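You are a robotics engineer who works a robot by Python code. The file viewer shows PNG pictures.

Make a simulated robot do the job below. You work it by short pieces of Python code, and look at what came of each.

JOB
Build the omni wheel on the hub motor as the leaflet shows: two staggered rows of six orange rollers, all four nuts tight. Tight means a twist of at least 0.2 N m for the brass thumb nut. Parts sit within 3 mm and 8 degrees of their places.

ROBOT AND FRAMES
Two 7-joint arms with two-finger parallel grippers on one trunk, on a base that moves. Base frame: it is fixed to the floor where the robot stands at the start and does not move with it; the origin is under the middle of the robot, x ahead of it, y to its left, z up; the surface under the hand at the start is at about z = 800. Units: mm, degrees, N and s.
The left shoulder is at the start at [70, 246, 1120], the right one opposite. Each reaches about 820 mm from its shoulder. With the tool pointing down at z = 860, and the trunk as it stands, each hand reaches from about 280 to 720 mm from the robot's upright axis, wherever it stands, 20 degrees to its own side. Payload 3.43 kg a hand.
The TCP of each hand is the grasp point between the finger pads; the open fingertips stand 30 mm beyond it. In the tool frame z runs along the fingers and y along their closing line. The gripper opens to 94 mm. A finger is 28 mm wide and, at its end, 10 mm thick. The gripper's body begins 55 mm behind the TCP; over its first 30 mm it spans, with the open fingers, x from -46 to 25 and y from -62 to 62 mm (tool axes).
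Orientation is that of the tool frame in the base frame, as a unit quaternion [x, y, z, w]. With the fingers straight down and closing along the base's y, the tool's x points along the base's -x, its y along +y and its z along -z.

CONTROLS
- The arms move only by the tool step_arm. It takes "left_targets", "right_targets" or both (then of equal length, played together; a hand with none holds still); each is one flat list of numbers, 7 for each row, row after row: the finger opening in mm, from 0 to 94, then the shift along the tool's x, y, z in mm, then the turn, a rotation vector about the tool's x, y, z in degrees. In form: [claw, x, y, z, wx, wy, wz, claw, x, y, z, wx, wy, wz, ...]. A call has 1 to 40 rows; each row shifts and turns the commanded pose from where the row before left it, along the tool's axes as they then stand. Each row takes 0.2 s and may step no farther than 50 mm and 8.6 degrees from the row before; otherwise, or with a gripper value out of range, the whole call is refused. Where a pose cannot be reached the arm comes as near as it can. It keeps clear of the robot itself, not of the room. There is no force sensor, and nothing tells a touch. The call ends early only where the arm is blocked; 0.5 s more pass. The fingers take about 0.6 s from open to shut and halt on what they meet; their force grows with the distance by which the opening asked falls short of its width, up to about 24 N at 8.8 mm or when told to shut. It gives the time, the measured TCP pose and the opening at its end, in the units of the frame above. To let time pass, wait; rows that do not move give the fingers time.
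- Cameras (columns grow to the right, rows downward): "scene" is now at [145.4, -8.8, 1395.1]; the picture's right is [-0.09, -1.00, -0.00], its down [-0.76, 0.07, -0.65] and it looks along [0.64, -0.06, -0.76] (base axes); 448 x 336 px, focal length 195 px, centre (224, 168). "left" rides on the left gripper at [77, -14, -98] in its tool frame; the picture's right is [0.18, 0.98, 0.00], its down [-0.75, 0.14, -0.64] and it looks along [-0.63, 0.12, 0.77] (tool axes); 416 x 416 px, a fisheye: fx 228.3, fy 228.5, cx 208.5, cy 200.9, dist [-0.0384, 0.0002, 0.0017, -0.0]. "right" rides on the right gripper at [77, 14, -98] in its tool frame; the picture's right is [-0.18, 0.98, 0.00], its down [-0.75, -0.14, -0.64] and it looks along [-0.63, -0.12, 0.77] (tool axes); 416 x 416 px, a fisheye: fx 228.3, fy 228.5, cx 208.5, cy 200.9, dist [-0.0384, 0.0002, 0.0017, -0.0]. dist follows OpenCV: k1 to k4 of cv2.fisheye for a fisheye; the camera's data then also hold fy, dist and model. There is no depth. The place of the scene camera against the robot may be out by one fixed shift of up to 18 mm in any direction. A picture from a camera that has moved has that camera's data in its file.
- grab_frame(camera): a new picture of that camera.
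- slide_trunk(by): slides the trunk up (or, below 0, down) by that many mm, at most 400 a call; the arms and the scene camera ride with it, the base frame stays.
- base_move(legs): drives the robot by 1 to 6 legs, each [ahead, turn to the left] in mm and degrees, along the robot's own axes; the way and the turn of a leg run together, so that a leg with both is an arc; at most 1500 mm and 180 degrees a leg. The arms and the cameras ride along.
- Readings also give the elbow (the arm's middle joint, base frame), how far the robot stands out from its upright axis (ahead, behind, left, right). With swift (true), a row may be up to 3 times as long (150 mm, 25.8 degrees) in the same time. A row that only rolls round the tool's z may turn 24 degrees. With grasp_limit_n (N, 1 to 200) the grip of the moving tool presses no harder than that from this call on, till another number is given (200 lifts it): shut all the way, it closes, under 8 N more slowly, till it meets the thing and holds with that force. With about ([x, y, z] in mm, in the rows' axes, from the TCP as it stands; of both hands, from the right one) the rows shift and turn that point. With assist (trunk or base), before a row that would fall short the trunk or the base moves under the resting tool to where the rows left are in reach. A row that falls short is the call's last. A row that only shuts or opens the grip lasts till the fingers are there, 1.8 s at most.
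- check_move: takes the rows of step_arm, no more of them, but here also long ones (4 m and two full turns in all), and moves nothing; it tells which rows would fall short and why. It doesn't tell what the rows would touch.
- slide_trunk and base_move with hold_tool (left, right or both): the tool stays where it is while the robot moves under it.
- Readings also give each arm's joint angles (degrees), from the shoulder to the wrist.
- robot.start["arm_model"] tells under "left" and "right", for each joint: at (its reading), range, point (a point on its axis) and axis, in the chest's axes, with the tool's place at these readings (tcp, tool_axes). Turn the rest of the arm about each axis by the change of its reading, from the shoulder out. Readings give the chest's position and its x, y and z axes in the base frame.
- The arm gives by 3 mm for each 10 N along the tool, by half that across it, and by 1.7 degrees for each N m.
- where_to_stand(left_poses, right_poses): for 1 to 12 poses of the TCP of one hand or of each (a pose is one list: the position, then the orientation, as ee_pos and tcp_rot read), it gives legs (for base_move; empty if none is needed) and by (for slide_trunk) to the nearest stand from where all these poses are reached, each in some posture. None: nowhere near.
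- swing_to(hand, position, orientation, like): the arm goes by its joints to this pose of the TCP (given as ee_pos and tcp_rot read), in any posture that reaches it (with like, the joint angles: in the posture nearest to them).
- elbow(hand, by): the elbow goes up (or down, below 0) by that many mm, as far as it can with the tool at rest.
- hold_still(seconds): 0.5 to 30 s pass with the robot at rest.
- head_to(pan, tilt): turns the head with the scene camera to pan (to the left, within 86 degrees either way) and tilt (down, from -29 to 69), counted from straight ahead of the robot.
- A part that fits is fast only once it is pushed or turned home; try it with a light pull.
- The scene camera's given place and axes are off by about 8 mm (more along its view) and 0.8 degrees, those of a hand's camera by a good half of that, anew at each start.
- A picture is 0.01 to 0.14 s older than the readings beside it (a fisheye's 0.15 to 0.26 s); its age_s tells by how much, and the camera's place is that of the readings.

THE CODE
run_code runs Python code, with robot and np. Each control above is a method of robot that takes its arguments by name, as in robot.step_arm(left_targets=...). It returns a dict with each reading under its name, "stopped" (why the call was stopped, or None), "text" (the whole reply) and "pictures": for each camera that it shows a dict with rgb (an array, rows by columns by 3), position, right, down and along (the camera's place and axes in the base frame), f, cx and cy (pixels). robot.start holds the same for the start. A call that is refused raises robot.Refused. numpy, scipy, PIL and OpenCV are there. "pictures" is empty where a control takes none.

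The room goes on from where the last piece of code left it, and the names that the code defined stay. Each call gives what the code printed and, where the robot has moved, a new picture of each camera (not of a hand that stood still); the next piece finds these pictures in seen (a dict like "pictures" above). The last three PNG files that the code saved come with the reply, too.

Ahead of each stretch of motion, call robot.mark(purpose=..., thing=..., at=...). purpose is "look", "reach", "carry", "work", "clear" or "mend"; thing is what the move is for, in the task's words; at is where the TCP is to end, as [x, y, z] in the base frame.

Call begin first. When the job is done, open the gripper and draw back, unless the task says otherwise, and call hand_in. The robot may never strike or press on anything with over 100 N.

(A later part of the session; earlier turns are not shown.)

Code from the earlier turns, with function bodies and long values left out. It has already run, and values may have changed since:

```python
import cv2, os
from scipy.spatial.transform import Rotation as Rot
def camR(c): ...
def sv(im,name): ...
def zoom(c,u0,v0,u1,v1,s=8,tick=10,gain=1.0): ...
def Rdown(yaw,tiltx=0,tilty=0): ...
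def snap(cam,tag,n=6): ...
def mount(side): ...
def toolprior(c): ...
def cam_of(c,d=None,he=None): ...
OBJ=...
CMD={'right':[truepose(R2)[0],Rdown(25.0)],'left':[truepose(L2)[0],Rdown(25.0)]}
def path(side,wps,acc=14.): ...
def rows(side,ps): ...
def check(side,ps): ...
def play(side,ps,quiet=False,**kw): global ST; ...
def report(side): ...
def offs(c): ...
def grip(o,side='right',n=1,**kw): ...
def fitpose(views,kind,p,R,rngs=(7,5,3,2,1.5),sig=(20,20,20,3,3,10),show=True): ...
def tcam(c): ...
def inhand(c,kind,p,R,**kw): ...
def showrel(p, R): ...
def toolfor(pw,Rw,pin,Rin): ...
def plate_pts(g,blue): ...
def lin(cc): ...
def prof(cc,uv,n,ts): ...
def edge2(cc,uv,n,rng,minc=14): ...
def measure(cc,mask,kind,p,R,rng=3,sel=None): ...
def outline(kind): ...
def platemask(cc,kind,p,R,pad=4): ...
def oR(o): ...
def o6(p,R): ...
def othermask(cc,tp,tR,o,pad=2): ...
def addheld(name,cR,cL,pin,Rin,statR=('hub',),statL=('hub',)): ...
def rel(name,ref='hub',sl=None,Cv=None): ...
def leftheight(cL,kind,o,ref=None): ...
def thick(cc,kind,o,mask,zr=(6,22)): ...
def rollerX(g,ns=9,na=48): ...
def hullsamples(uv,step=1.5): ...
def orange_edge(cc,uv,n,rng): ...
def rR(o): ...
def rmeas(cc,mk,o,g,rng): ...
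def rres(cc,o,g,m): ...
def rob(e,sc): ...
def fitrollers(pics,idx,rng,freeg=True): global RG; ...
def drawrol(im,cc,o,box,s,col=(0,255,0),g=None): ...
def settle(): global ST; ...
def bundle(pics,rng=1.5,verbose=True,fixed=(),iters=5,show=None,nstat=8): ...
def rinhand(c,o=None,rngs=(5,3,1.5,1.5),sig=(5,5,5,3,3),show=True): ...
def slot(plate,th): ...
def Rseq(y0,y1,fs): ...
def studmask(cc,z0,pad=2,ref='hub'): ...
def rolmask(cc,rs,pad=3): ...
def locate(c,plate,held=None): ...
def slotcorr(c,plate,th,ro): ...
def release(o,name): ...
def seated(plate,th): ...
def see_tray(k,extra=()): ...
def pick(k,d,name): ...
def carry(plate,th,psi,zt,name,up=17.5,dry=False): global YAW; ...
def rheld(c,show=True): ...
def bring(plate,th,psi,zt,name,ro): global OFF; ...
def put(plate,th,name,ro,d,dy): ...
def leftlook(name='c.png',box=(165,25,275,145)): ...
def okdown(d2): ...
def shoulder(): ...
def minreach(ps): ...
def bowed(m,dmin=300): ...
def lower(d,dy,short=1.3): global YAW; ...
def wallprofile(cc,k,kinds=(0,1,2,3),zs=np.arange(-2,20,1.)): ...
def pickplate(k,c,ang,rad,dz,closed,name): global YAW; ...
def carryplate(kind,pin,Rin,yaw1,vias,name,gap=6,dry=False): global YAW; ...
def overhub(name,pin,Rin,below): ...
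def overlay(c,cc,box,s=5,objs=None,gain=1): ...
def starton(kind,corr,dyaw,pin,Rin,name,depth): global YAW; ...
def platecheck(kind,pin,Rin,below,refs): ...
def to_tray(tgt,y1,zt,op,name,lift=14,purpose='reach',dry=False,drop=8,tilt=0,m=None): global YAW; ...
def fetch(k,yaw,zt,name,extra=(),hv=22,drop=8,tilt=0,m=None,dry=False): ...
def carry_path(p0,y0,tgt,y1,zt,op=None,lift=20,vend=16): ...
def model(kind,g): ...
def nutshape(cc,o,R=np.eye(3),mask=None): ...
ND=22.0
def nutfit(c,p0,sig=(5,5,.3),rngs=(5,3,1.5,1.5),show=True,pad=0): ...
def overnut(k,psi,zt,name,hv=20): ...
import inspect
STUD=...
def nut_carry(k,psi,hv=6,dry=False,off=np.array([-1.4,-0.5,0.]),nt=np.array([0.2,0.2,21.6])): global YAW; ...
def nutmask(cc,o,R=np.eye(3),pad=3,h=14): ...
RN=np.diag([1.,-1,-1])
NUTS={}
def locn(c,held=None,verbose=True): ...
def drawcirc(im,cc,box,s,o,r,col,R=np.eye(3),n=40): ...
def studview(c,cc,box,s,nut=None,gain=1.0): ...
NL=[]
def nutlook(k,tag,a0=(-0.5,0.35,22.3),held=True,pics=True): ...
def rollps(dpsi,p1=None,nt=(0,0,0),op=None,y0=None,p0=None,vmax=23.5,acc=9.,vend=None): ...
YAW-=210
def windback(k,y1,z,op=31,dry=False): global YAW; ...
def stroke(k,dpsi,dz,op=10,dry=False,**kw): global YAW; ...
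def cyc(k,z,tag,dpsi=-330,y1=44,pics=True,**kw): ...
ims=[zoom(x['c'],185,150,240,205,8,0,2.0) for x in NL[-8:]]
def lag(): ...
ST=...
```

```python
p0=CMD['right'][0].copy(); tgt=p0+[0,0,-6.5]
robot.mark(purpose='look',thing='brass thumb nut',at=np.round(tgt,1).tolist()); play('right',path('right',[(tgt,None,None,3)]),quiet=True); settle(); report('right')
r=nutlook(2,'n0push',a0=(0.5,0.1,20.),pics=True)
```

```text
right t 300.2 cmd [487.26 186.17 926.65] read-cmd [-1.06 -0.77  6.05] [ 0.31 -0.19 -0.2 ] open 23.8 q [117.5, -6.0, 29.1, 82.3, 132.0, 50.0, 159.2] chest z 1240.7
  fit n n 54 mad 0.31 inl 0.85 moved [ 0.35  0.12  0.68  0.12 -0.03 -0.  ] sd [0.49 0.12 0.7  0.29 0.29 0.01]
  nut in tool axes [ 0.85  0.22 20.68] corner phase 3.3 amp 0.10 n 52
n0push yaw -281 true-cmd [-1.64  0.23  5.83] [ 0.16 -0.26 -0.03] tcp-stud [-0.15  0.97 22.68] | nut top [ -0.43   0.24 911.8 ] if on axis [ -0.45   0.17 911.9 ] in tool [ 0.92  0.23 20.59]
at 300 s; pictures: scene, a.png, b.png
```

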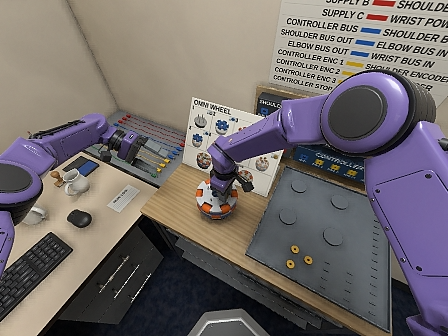

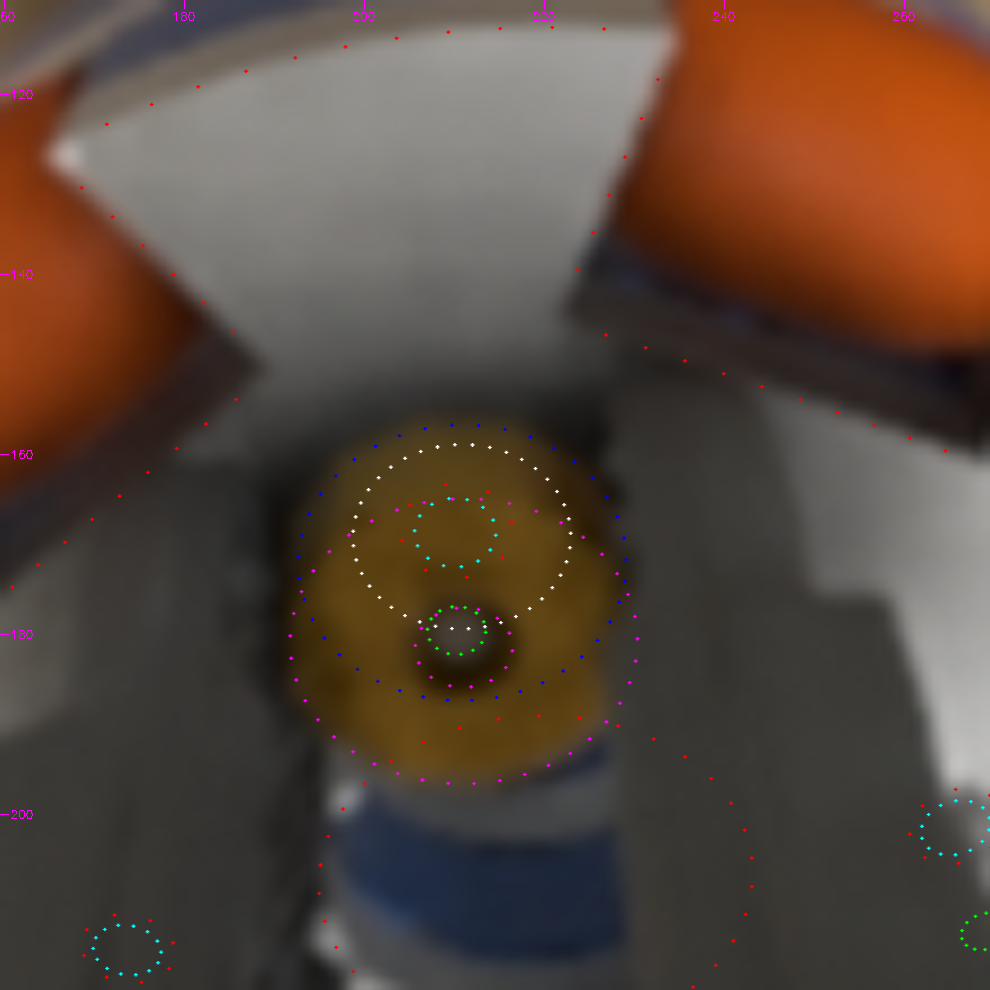

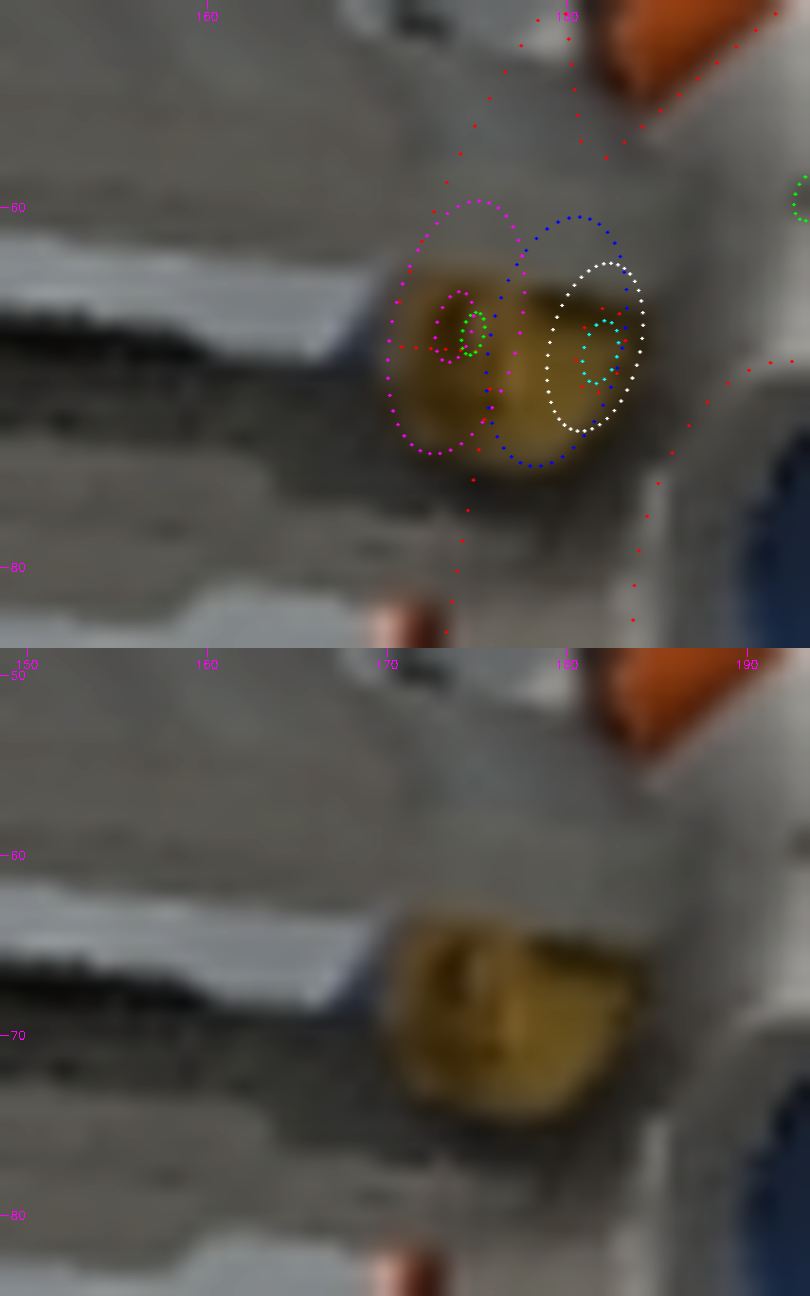

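```python
src=inspect.getsource(path).replace('def path(side,wps,acc=14.):','def path(side,wps,acc=14.,rr=8.3):').replace('da*48/8.3','da*48/rr'); exec(src)
NUTS[2]=np.r_[STUD[2][:2],911.9]; LEFTN=['n1','n2','n3']
def to_nut(nk,psi,dry=False,hv=20,off=np.array([-1.5,-1.3,-0.4])):
    global YAW
    p0=CMD['right'][0].copy(); tgt=OBJ[nk][:3]+[0,0,ND+hv]-off
    d=(tgt-p0)*[1,1,0]; L=np.linalg.norm(d); u=d/L; f=lambda x:Rdown(YAW+(psi-YAW)*x)
    xy=lambda s,z:np.r_[(p0+u*s)[:2],z]
    wps=[(p0+[0,0,14],None,None,14),(xy(0,968),None,None,30,14),(xy(0.42*L,966),f(0.45),35,44,50),(xy(L-4,915),f(1),35,40,26),(tgt+[0,0,16],None,None,22,6),(tgt,None,None,11)]
    ps=path('right',wps,rr=20); ck=check('right',ps)
    if dry or ck[1]!='every row is in reach': print(ck,[np.round(q[0]).tolist() for q in ps],minreach(ps)); return False
    robot.mark(purpose='reach',thing='brass thumb nut',at=np.round(tgt,1).tolist()); play('right',ps,quiet=True); YAW=psi; settle(); report('right'); return True
to_nut('n2',-142.5,dry=True)
```

```text
(15, 'every row is in reach') [[487.0, 186.0, 935.0], [487.0, 186.0, 951.0], [485.0, 175.0, 968.0], [478.0, 146.0, 967.0], [470.0, 114.0, 967.0], [462.0, 82.0, 964.0], [455.0, 50.0, 957.0], [447.0, 18.0, 948.0], [439.0, -14.0, 937.0], [432.0, -46.0, 926.0], [426.0, -70.0, 916.0], [424.0, -81.0, 901.0], [423.0, -83.0, 882.0], [423.0, -83.0, 871.0], [423.0, -83.0, 863.0]] [512. 508. 496. 469. 441. 415. 390. 368. 347. 329. 319. 319. 327. 333. 337.]
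at 300 s; pictures: scene
```

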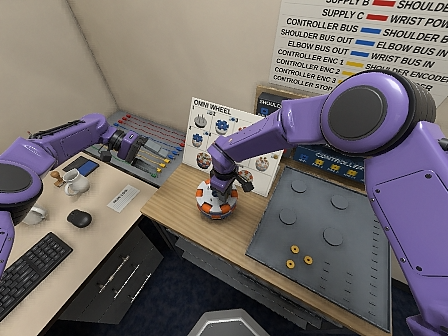

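```python
p0=CMD['right'][0]+[0,0,6.0]
robot.mark(purpose='clear',thing='brass thumb nut',at=np.round(p0,1).tolist())
play('right',path('right',[(p0,None,None,5)])+[(p0,CMD['right'][1],10),(p0,CMD['right'][1],34)],quiet=True)
def hovernut(nk):
    c=snap('right','over'+nk); tp,tR=toolprior(c)
    a,ph=nutfit(c,tR.T@(OBJ[nk][:3]-tp),sig=(3,3,0.7),rngs=(4,2,1.5)); print('prior true-cmd',tp-CMD['right'][0],'nut',tp+tR@a,'stored',OBJ[nk])
    sv(overlay(c,tcam(c),(120,90,300,260),6,{'n':(a,RN)}),'a.png'); return a,ph
if to_nut('n2',-142.5): a,ph=hovernut('n2')
```

```text
Traceback (most recent call last):
  File "code105", line 8, in <module>
    if to_nut('n2',-142.5): a,ph=hovernut('n2')
       ~~~~~~^^^^^^^^^^^^^
  File "code104", line 11, in to_nut
    robot.mark(purpose='reach',thing='brass thumb nut',at=np.round(tgt,1).tolist()); play('right',ps,quiet=True); YAW=psi; settle(); report('right'); return True
                                                                                     ~~~~^^^^^^^^^^^^^^^^^^^^^^^
  File "code17", line 46, in play
    part=ps[i:i+40]; ST=robot.step_arm(**{side+'_targets':rows(side,part)},**kw)
                        ~~~~~~~~~~~~~~^^^^^^^^^^^^^^^^^^^^^^^^^^^^^^^^^^^^^^^^^^
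Refused: row 4 steps farther than a row can; nothing moved
at 302 s; pictures: scene, right
```

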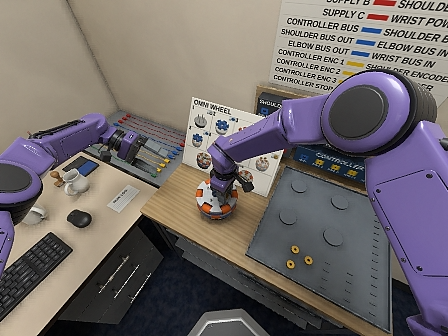

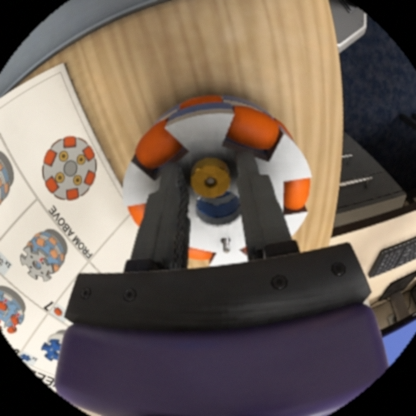

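```python
r=nutlook(2,'n0free',a0=(0.5,0.1,20.),pics=False)
src=inspect.getsource(to_nut).replace(',rr=20','').replace('f(0.45)','f(0.42)'); exec(src)
if to_nut('n2',-112.5): a,ph=hovernut('n2')
```

```text
fit n n 90 mad 0.25 inl 0.90 moved [ 0.63 -0.36 -0.4   0.03 -0.02  0.  ] sd [0.33 0.08 0.48 0.29 0.28 0.01]
  nut in tool axes [ 1.13 -0.26 19.6 ] corner phase -0.7 amp 0.10 n 119
n0free yaw -281 true-cmd [-1.96  0.19 -0.43] [-0.07  0.05 -0.07] tcp-stud [-0.46  0.93 22.42] | nut top [ -0.45  -0.25 912.62] if on axis [ -0.31   0.12 912.05] in tool [ 0.74 -0.32 20.17]
right t 308.8 cmd [422.93 -83.35 863.04] read-cmd [-2.13  0.05 -1.14] [ 0.16 -0.03 -0.18] open 34.7 q [124.3, 27.2, 9.0, 127.0, 73.2, 26.5, 33.8] chest z 1240.4
  fit n n 89 mad 0.45 inl 0.83 moved [ 1.89  0.73 -1.16 -0.01 -0.24 -0.  ] sd [0.3  0.09 0.49 0.29 0.29 0.01]
  nut in tool axes [ 1.35  0.79 39.45] corner phase 14.1 amp 0.14 n 120
prior true-cmd [-1.43 -0.85 -1.79] nut [422.83 -83.19 821.81] stored [421.43 -84.65 820.64  -2.23]
at 309 s; pictures: scene, right, a.png
```

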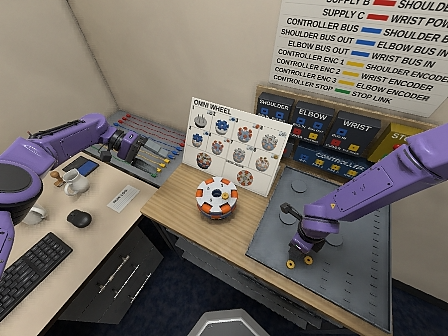

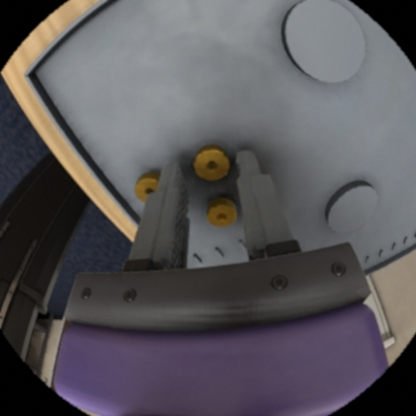

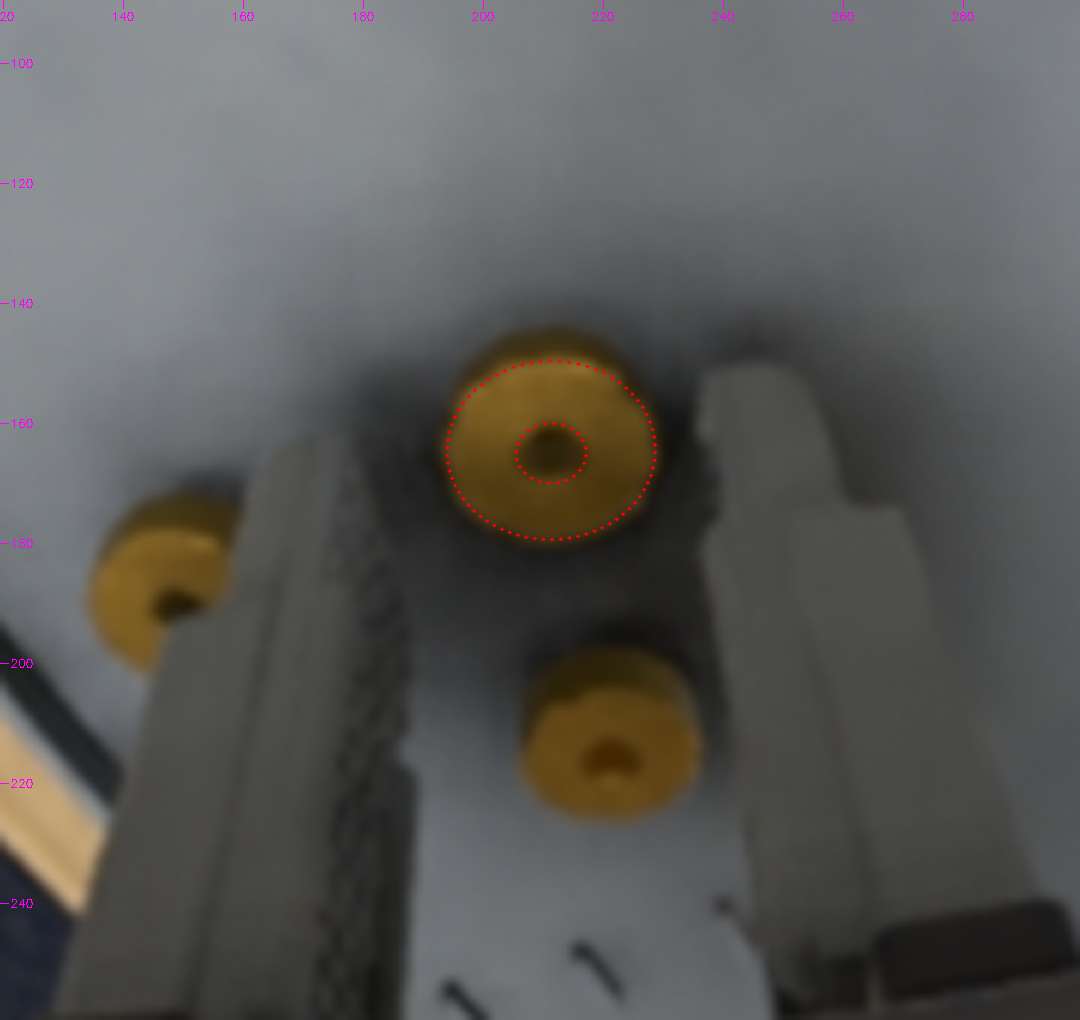

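```python
def picknut(a,ph,zfix=None):
    global YAW
    a=np.array(a,float)
    if zfix is not None: a[0]-=0.63*(zfix-a[2]); a[2]=zfix
    p0,R0=CMD['right']; d=(ph-15+15)%30-15; psi=YAW+(d if abs(d)>2 else 0)
    tgt=p0+R0.apply([a[0],a[1]-0.25,a[2]-ND])
    ps=path('right',[(p0+R0.apply([a[0],a[1]-0.25,8]),Rdown(psi),None,10,3),(tgt,None,None,7)])
    robot.mark(purpose='reach',thing='brass thumb nut',at=np.round(tgt,1).tolist()); play('right',ps,quiet=True); YAW=psi
    grip(10); c=snap('right','grip'); a,ph=nutfit(c,[0,0.2,22],sig=(3,1,0.5),rngs=(4,2,1.5),pad=0)
    sv(overlay(c,tcam(c),(140,120,290,240),7,{'n':(a,RN)},1.3),'a.png'); return a
a=picknut(a,ph,40.2); LEFTN=['n1','n3']
nut_carry(0,44,hv=5,dry=True,off=np.array([-1.0,-0.6,0.]),nt=a)
```

```text
right t 310.4 cmd [423.77 -82.75 844.84] read-cmd [-3.77 -2.25 -0.94] [ 0.16 -0.03 -0.18] open 23.2 q [120.1, 27.2, 9.9, 124.7, 69.0, 26.3, 37.2] chest z 1240.4
  fit n n 61 mad 0.41 inl 0.70 moved [ 0.45  0.11 -0.33 -0.05 -0.12 -0.  ] sd [0.31 0.11 0.43 0.29 0.28 0.01]
  nut in tool axes [ 0.45  0.31 21.67] corner phase 11.5 amp 0.18 n 62
(28, 'every row is in reach') [[424.0, -83.0, 854.0], [424.0, -81.0, 869.0], [425.0, -77.0, 876.0], [427.0, -68.0, 886.0], [430.0, -57.0, 897.0], [432.0, -46.0, 908.0], [435.0, -35.0, 919.0], [437.0, -23.0, 929.0], [440.0, -12.0, 938.0], [443.0, 1.0, 945.0], [446.0, 15.0, 951.0], [450.0, 31.0, 956.0], [453.0, 47.0, 959.0], [457.0, 64.0, 960.0], [461.0, 81.0, 961.0], [465.0, 98.0, 963.0], [469.0, 115.0, 964.0], [472.0, 132.0, 965.0], [476.0, 149.0, 967.0], [480.0, 165.0, 968.0], [484.0, 182.0, 969.0], [488.0, 199.0, 971.0], [492.0, 216.0, 972.0], [495.0, 232.0, 973.0], [497.0, 240.0, 972.0], [499.0, 251.0, 966.0], [501.0, 257.0, 957.0], [501.0, 257.0, 950.0]] [341. 333. 332. 332.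 333. 335. 337. 341. 346. 353. 361. 372. 384. 397. 411. 425. 439. 453. 468. 482. 497. 512. 528. 542. 549. 560. 567. 568.]
at 310 s; pictures: scene, right, a.png
```

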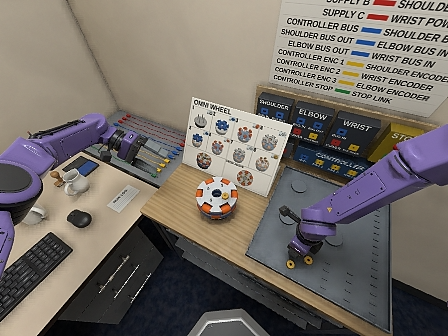

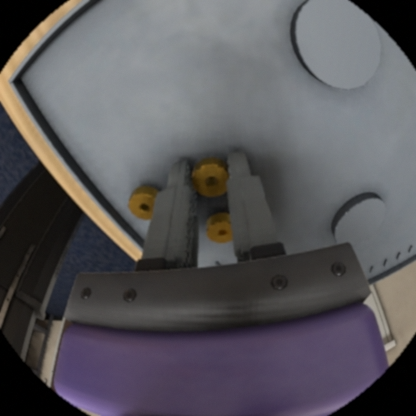

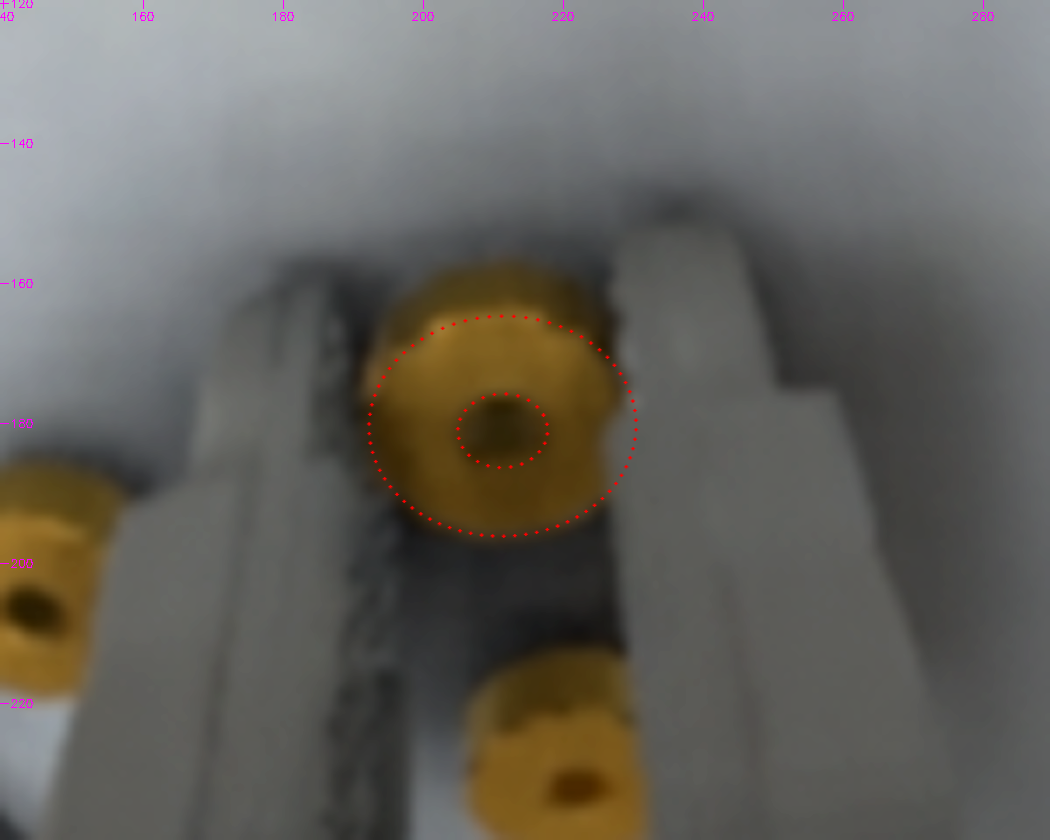

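```python
print(CMD['left'][0],ST['left_ee_pos'],ST['left_joint angles'])
def carryps(k,psi,hv,off,nt):
    p0=CMD['right'][0].copy(); R1=Rdown(psi)
    tgt=STUD[k]+[0,0,15+hv]-R1.apply(nt)-off
    d=(tgt-p0)*[1,1,0]; L=np.linalg.norm(d); u=d/L
    m1=p0*[1,1,0]+u*0.33*L+[0,0,955]; m2=tgt*[1,1,0]-u*12+[0,0,tgt[2]+22]
    wps=[(p0+[0,0,26],None,None,16,12),(m1,Rdown(YAW+(psi-YAW)*0.42),None,42,50),(m2,R1,None,42,20),(tgt+[0,0,7],None,None,16,4),(tgt,None,None,7)]
    return path('right',wps),tgt
ps,tgt=carryps(0,44,4,np.array([-1.0,-0.6,0.]),a)
pl,Rl=CMD['left']; n=len(ps); f=np.clip((np.arange(n)+1)/10,0,1); f=f*f*(3-2*f)
pls=[(pl+np.array([-10,45,0.])*x,Rl,94) for x in f]
print(robot.check_move(left_targets=rows('left',pls),right_targets=rows('right',ps))['text'])
robot.mark(purpose='carry',thing='brass thumb nut',at=np.round(tgt,1).tolist())
ST=robot.step_arm(left_targets=rows('left',pls),right_targets=rows('right',ps)); print(ST['stopped'])
CMD['right']=[ps[-1][0].copy(),ps[-1][1]]; CMD['left']=[pls[-1][0].copy(),Rl]; YAW=44; settle(); report('right'); report('left')
def hoverstud(k,a0):
    c=snap('right','hov%d'%k); a,ph=nutfit(c,list(a0),sig=(2,1,0.3),rngs=(3,2,1.5),pad=0)
    tp,tR=locn(c,a,verbose=False); nw=tp+tR@a; e=nw+tR@[0,0,10]-STUD[k]; print('true-cmd',offs(c),'nut top',nw,'off axis',e[:2])
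    sv(studview(c,cam_of(c),(130,70,290,230),6,nw),'a.png'); return a,nw,e
a,nw,e=hoverstud(0,[0.2,0.3,22.1])
```

```text
[ 475.45  438.1  1010.65] [476.2, 438.2, 1010.6] [93.4, 21.8, 38.1, 35.3, 43.3, -107.1, 13.2]
left hand would fall short: row 8 (row 8: the arm is stretched; short by 4.0 mm and 0.0 degrees; the last pose is in reach with the trunk moved by -50.0 mm; with assist the robot looks for a place from which the rows are in reach)
None
right t 313.1 cmd [500.87 256.82 950.47] read-cmd [ -64.07 -275.02  -31.47] [   0.23   -0.2  -118.79] open 23.2 q [129.8, 24.3, 19.4, 124.1, 94.6, 36.3, -21.6] chest z 1240.8
left t 313.1 cmd [ 465.45  483.1  1010.65] read-cmd [ 1.25 -7.9  -1.45] [0.03 0.07 0.04] open 93.8 q [83.2, 17.9, 47.1, 12.9, 47.0, -126.1, 23.8] chest z 1240.8
  fit n n 61 mad 0.31 inl 0.85 moved [-0.52 -0.18  0.12  0.05  0.15  0.  ] sd [0.21 0.1  0.28 0.29 0.28 0.01]
  nut in tool axes [-0.32  0.12 22.22] corner phase -13.3 amp 0.03 n 58
true-cmd (array([ -63.45, -275.7 ,  -32.52]), array([   0.21,   -0.11, -118.77])) nut top [437.7  -19.16 895.74] off axis [ -61.6  -275.29]
at 313 s; pictures: scene, right, left, a.png
```

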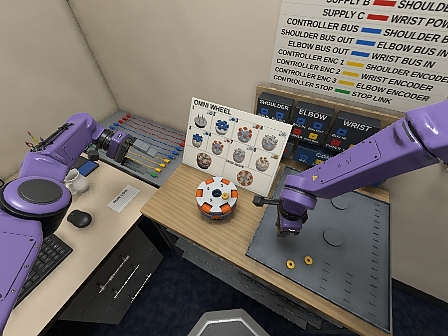

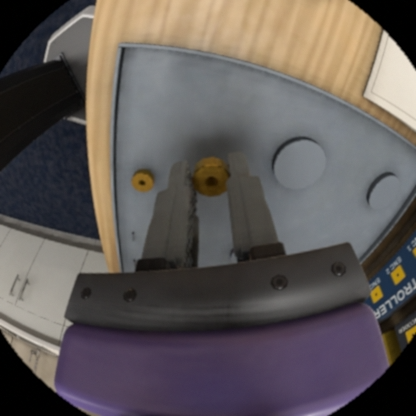

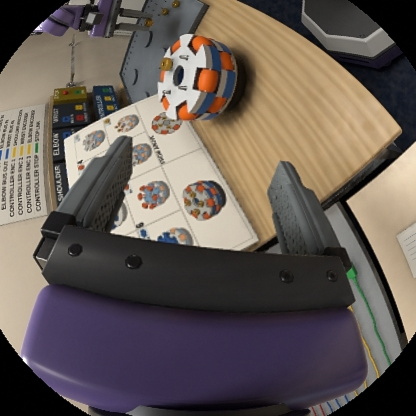

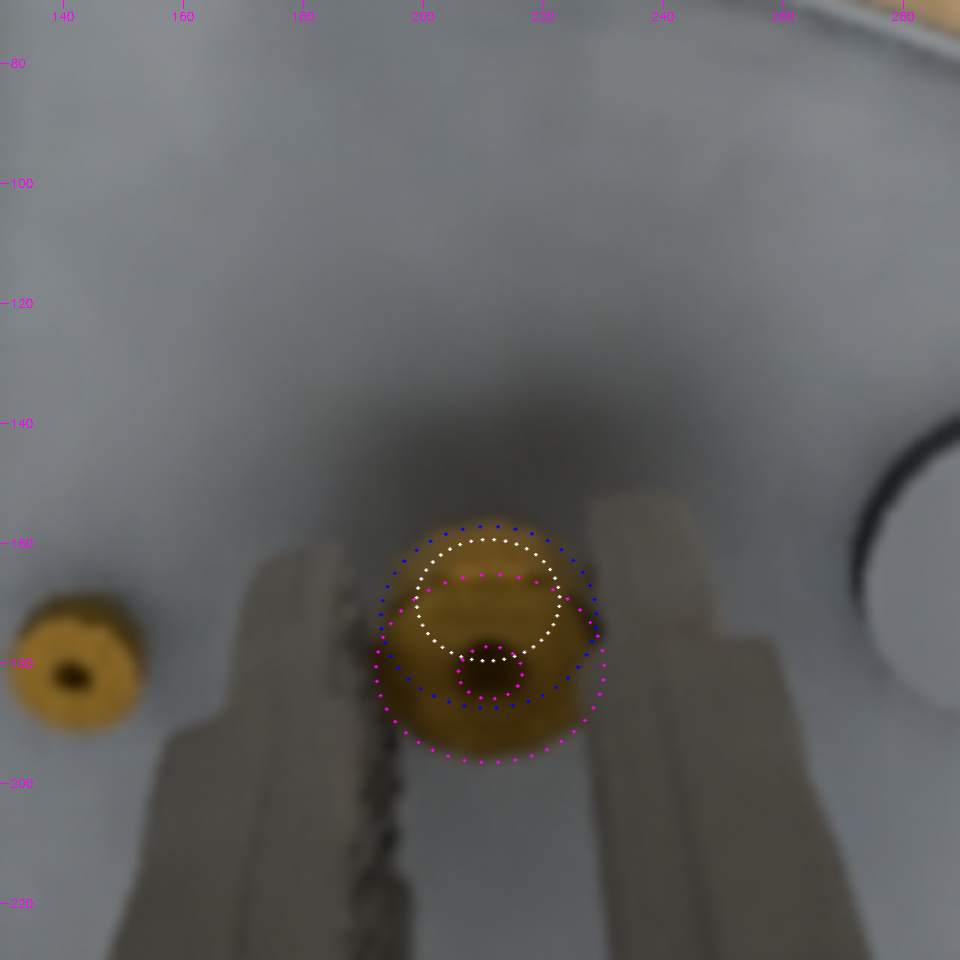

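```python
print(ps[7][0],ST['right_ee_pos'],np.degrees((Rot.from_quat(ST['right_tcp_rot'])*ps[7][1].inv()).as_rotvec()))
assert np.linalg.norm(ps[7][0]-ST['right_ee_pos'])<4
CMD['right']=[ps[7][0].copy(),ps[7][1]]; CMD['left']=[np.array(ST['left_ee_pos'],float),Rl]
YAW=np.degrees((ps[7][1]*Rdown(0).inv()).as_rotvec())[2]; print(YAW)
p0=CMD['right'][0].copy(); u=(tgt-p0)*[1,1,0]; L=np.linalg.norm(u); u/=L
wps=[(p0*[1,1,0]+u*60+[0,0,957],Rdown(YAW+(44-YAW)*0.25),None,42,40),(tgt*[1,1,0]-u*12+[0,0,tgt[2]+22],Rdown(44),None,42,20),(tgt+[0,0,7],None,None,16,4),(tgt,None,None,7)]
ps=path('right',wps); ck=check('right',ps); print(ck)
if ck[1]=='every row is in reach':
    robot.mark(purpose='carry',thing='brass thumb nut',at=np.round(tgt,1).tolist()); play('right',ps,quiet=True); YAW=44; settle(); report('right')
    a,nw,e=hoverstud(0,[0.0,0.3,22.1])
```

```text
[438.49 -17.9  919.55] [436.8, -18.2, 919.0] [-0.05 -0.25 -0.33]
-74.4608337612737
(21, 'every row is in reach')
right t 318.3 cmd [500.87 256.82 950.47] read-cmd [-0.17 -0.32 -1.97] [ 0.06  0.15 -0.46] open 23.2 q [102.2, -4.1, 49.4, 61.2, 103.8, 73.2, -167.0] chest z 1238.0
  fit n n 56 mad 0.37 inl 0.75 moved [-0.17 -0.11  0.    0.   -0.01  0.  ] sd [0.22 0.1  0.29 0.3  0.29 0.01]
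  nut in tool axes [-0.17  0.19 22.1 ] corner phase -5.7 amp 0.25 n 52
true-cmd (array([-1.71, -0.33, -1.36]), array([ 0.04,  0.14, -0.24])) nut top [499.09 256.76 927.01] off axis [-0.26  0.63]
at 318 s; pictures: scene, right, a.png
```

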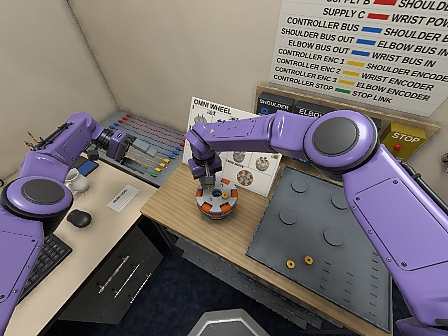

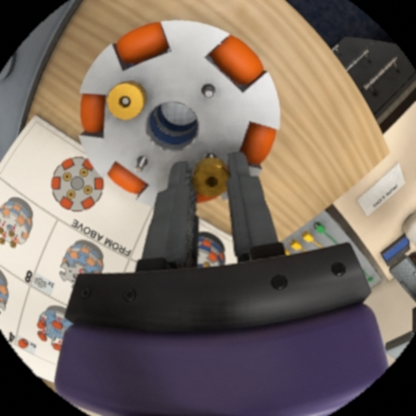

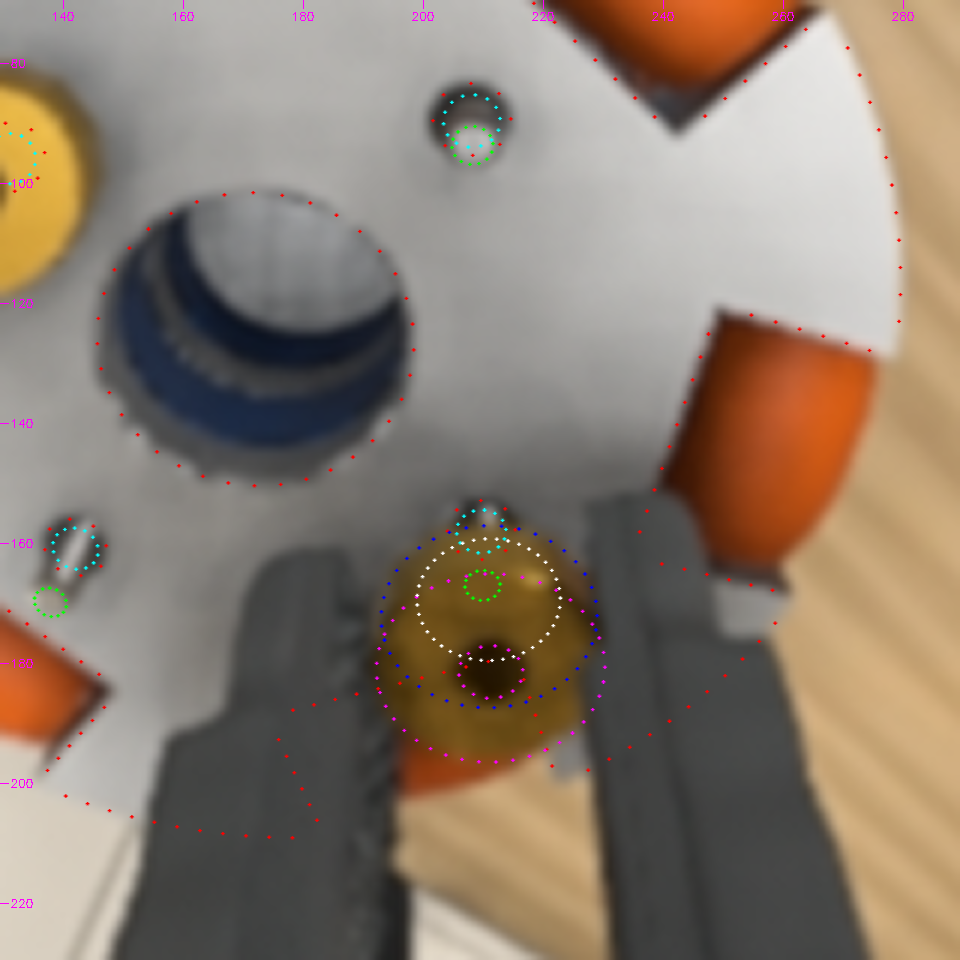

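```python
def putnut(k,nw,e,pre=1.5):
    p0=CMD['right'][0].copy(); tgt=p0+[-e[0],-e[1],916.2-pre-nw[2]]
    ps=path('right',[(p0+[-e[0],-e[1],-0.8],None,None,2.5),(p0+[-e[0],-e[1],-5],None,None,3),(tgt,None,None,4)])
    robot.mark(purpose='carry',thing='brass thumb nut',at=np.round(tgt,1).tolist()); play('right',ps,quiet=True); settle(); report('right')
putnut(0,nw,e); r=nutlook(0,'n2on',a0=a)
```

```text
right t 320.2 cmd [501.14 256.19 938.16] read-cmd [-1.54 -1.19 -0.16] [ 0.06  0.15 -0.46] open 23.2 q [100.8, -4.4, 49.2, 60.4, 103.5, 72.4, -166.8] chest z 1238.5
  fit n n 55 mad 0.22 inl 0.75 moved [ 0.23  0.12 -0.11  0.01 -0.   -0.  ] sd [0.61 0.13 0.83 0.29 0.29 0.01]
  nut in tool axes [ 0.06  0.31 21.99] corner phase -7.6 amp 0.11 n 52
n2on yaw 44 true-cmd [-2.29 -0.45  0.46] [ 0.04  0.19 -0.16] tcp-stud [-0.49 -0.4  28.82] | nut top [ -0.82  -0.2  916.63] if on axis [ -0.18   0.25 915.48] in tool [-0.72  0.19 23.14]
at 320 s; pictures: scene, right, a.png, b.png
```

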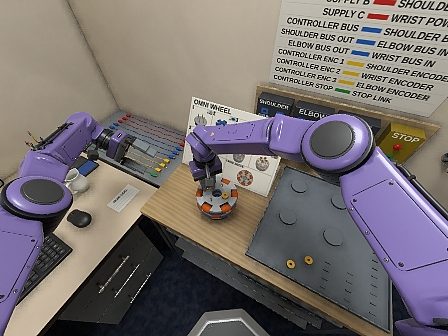

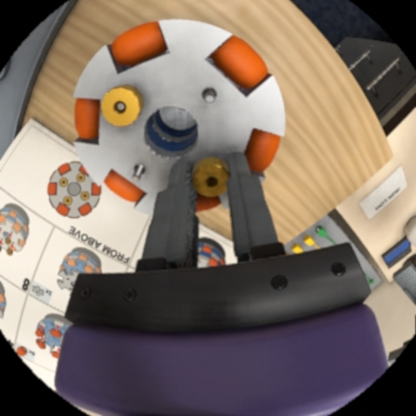

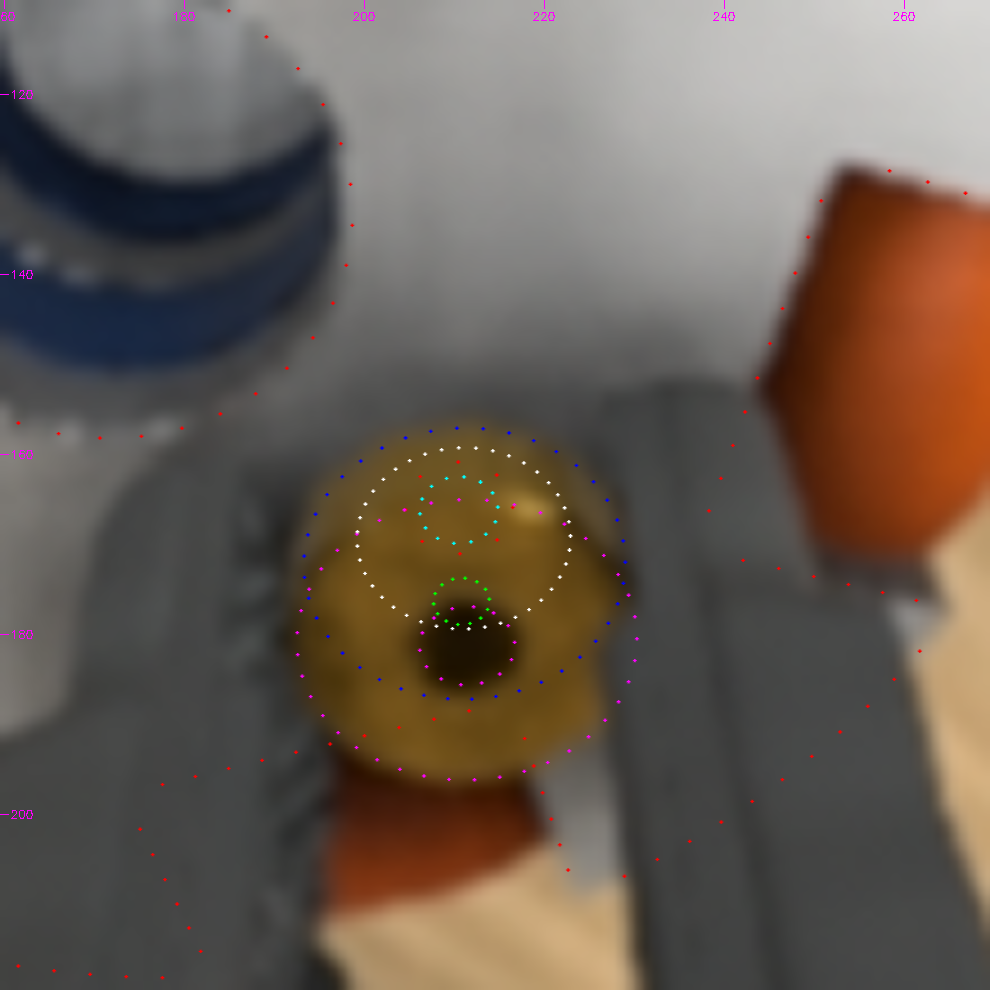

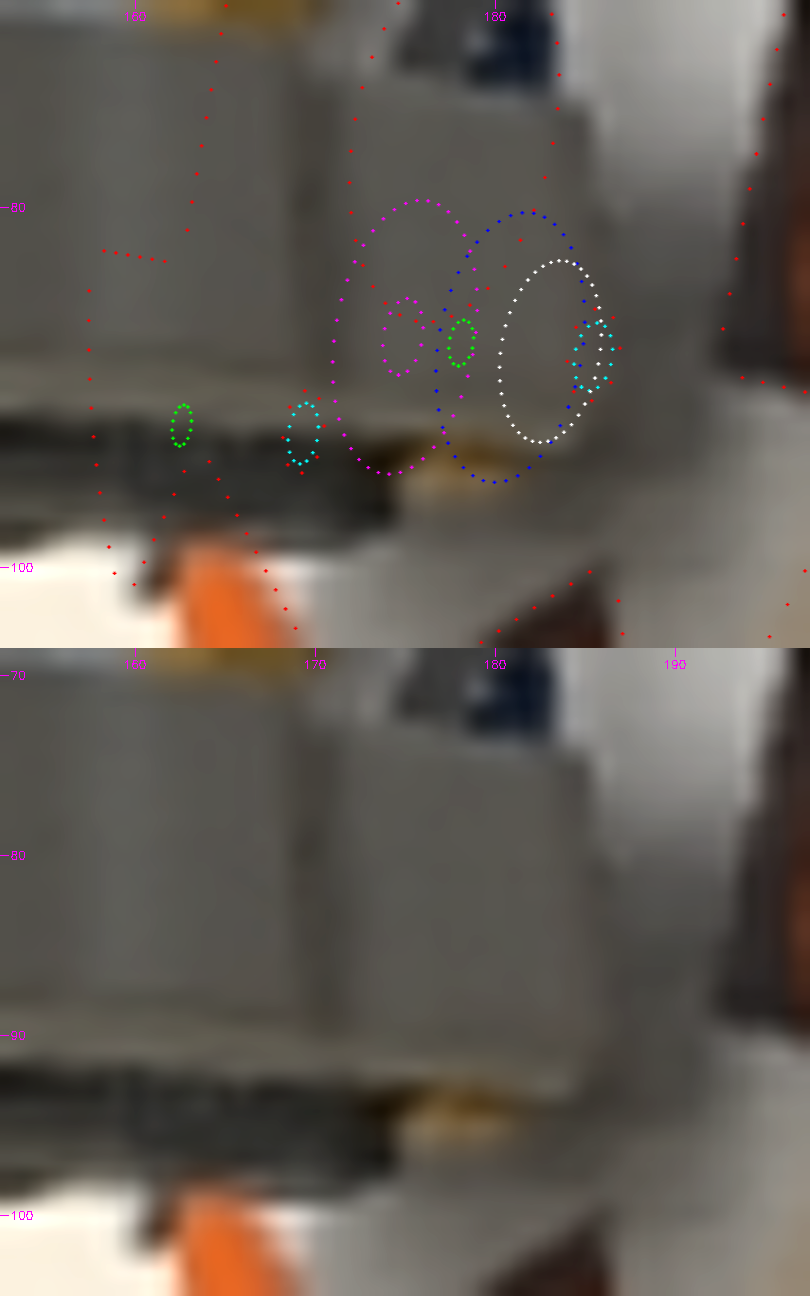

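```python
OFFH=np.array([-1.9,-0.5,0.]); NT=(-0.1,0.25,0)
stroke(0,-330,-0.3,acc=9); report('right'); r=nutlook(0,'n2s1',a0=a)
```

```text
right t 323.9 cmd [501.45 256.47 937.86] read-cmd [-1.65 -0.77 -0.76] [-0.16  0.02 -0.01] open 23.2 q [108.9, -14.8, 29.5, 60.0, 133.5, 63.2, 155.9] chest z 1240.0
  fit n n 59 mad 0.37 inl 0.68 moved [ 0.02 -0.13 -0.03 -0.03  0.   -0.  ] sd [0.6  0.13 0.83 0.3  0.29 0.01]
  nut in tool axes [-0.15  0.06 22.08] corner phase -0.6 amp 0.03 n 56
n2s1 yaw -286 true-cmd [-2.34 -0.69 -0.23] [-0.26  0.03  0.73] tcp-stud [-0.22 -0.35 27.83] | nut top [ -0.26  -0.29 915.55] if on axis [ -0.1    0.05 915.02] in tool [-0.52  0.   22.61]
at 324 s; pictures: scene, right, a.png, b.png
```

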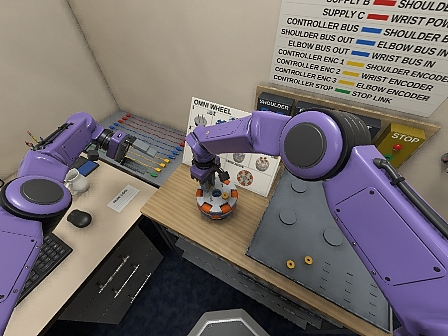

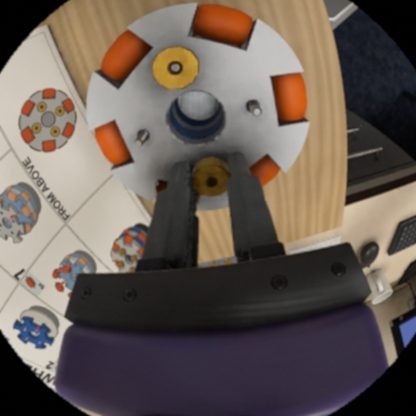

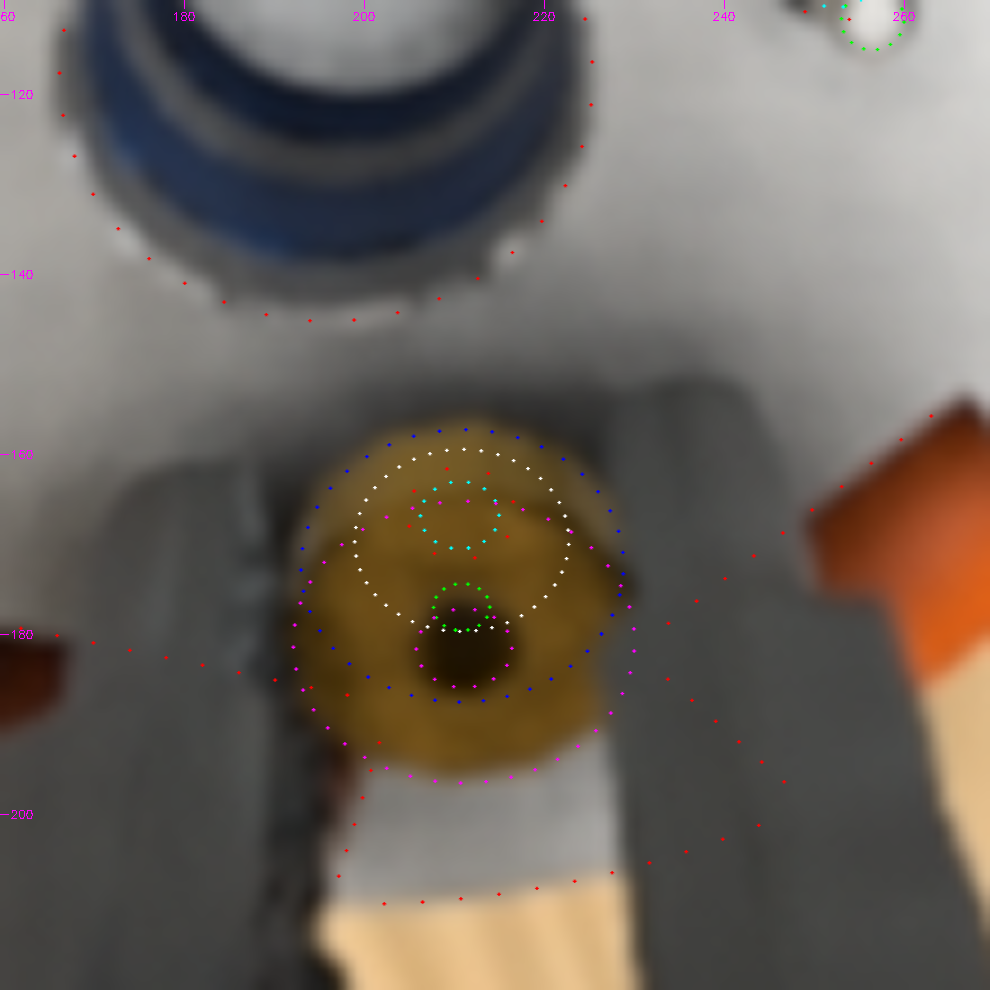

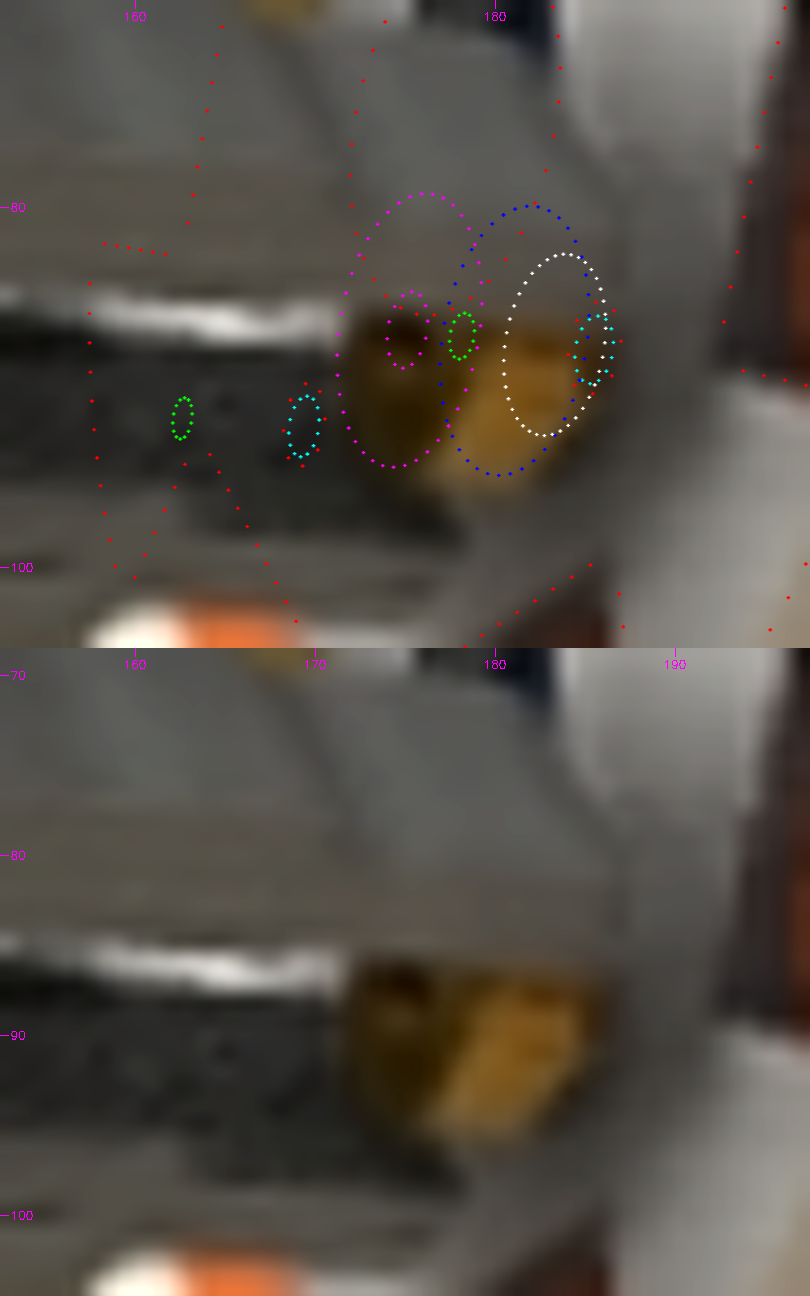

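```python
OFFH=np.array([-2.1,-0.55,0.]); NT=(0,0.2,0)
def rundown(k,tag,n,y1=44,dpsi=-330,z=None):
    hs=[]
    for i in range(n):
        zz=CMD['right'][0][2] if (z is None or i) else z
        if not windback(k,y1,zz,op=32): return
        r=nutlook(k,'%sb%d'%(tag,i),a0=(0,0.2,22.),pics=False); hs.append(r['na'][2])
        at=r['tR'].T@(r['na']-r['tp'])
        if np.hypot(*at[:2])>1.5 or not 19<at[2]<24: print('off centre',at); return
        if len(hs)>1 and hs[-2]-hs[-1]<0.35: print('not advancing',hs); return
        if not stroke(k,dpsi,dpsi/360): return
        report('right')
    print(hs); return nutlook(k,tag+'e',a0=(0,0.2,22.))
r=rundown(0,'n2r',3,z=937.9)
```

```text
fit n n 91 mad 0.29 inl 0.82 moved [ 0.62  0.34  0.21  0.06 -0.01  0.  ] sd [0.35 0.09 0.51 0.29 0.29 0.01]
  nut in tool axes [ 0.62  0.54 22.21] corner phase -13.3 amp 0.15 n 120
n2rb0 yaw 44 true-cmd [-1.89 -0.35 -0.41] [ 0.08  0.06 -0.15] tcp-stud [ 0.34  0.06 27.69] | nut top [ -0.5    0.05 915.27] if on axis [ -0.18   0.26 914.72] in tool [ 0.24  0.48 22.77]
right t 332.5 cmd [501.63 256.63 936.98] read-cmd [-2.03  0.67 -0.58] [ 0.32 -0.05 -0.1 ] open 23.3 q [108.0, -13.0, 32.3, 60.3, 129.4, 63.3, 157.7] chest z 1239.8
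  fit n n 90 mad 0.31 inl 0.86 moved [ 0.24  0.19 -0.35  0.06  0.02  0.  ] sd [0.36 0.08 0.52 0.29 0.29 0.01]
  nut in tool axes [ 0.24  0.39 21.65] corner phase -14.7 amp 0.11 n 116
n2rb1 yaw 44 true-cmd [-2.07 -0.56 -1.12] [ 0.18  0.19 -0.53] tcp-stud [ 0.17 -0.15 26.06] | nut top [ -0.34   0.04 914.22] if on axis [ -0.13   0.19 913.84] in tool [-0.02  0.35 22.02]
right t 341.1 cmd [501.63 256.63 936.07] read-cmd [-1.63 -0.83 -0.77] [ 0.09  0.07 -0.1 ] open 23.4 q [107.4, -13.2, 32.2, 59.7, 129.3, 63.8, 157.5] chest z 1240.1
  fit n n 90 mad 0.29 inl 0.84 moved [ 0.45  0.53 -0.93  0.02  0.03  0.  ] sd [0.34 0.08 0.49 0.29 0.29 0.01]
  nut in tool axes [ 0.45  0.73 21.07] corner phase -14.5 amp 0.08 n 115
n2rb2 yaw 44 true-cmd [-1.7  -0.69 -1.61] [0.08 0.13 0.23] tcp-stud [ 0.54 -0.28 24.66] | nut top [ -0.34  -0.04 913.39] if on axis [ -0.09   0.13 912.95] in tool [ 0.16  0.68 21.51]
right t 349.8 cmd [501.63 256.63 935.15] read-cmd [-1.83 -1.83 -0.65] [ 0.09  0.07 -0.42] open 23.2 q [106.9, -12.7, 33.0, 59.5, 127.8, 64.0, 158.1] chest z 1239.1
[np.float64(914.7186218617105), np.float64(913.8448051874418), np.float64(912.9497597061511)]
  fit n n 58 mad 0.31 inl 0.90 moved [-0.2  -0.05  0.23  0.05 -0.04  0.  ] sd [0.5  0.13 0.71 0.29 0.29 0.01]
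  nut in tool axes [-0.2   0.15 22.23] corner phase -12.1 amp 0.02 n 57
n2re yaw -286 true-cmd [-2.32 -0.06 -1.34] [0.02 0.1  0.65] tcp-stud [-0.03  0.44 24.01] | nut top [ -0.17   0.68 911.58] if on axis [ -0.4    0.18 912.38] in tool [ 0.34  0.24 21.43]
at 350 s; pictures: scene, right, a.png, b.png
```

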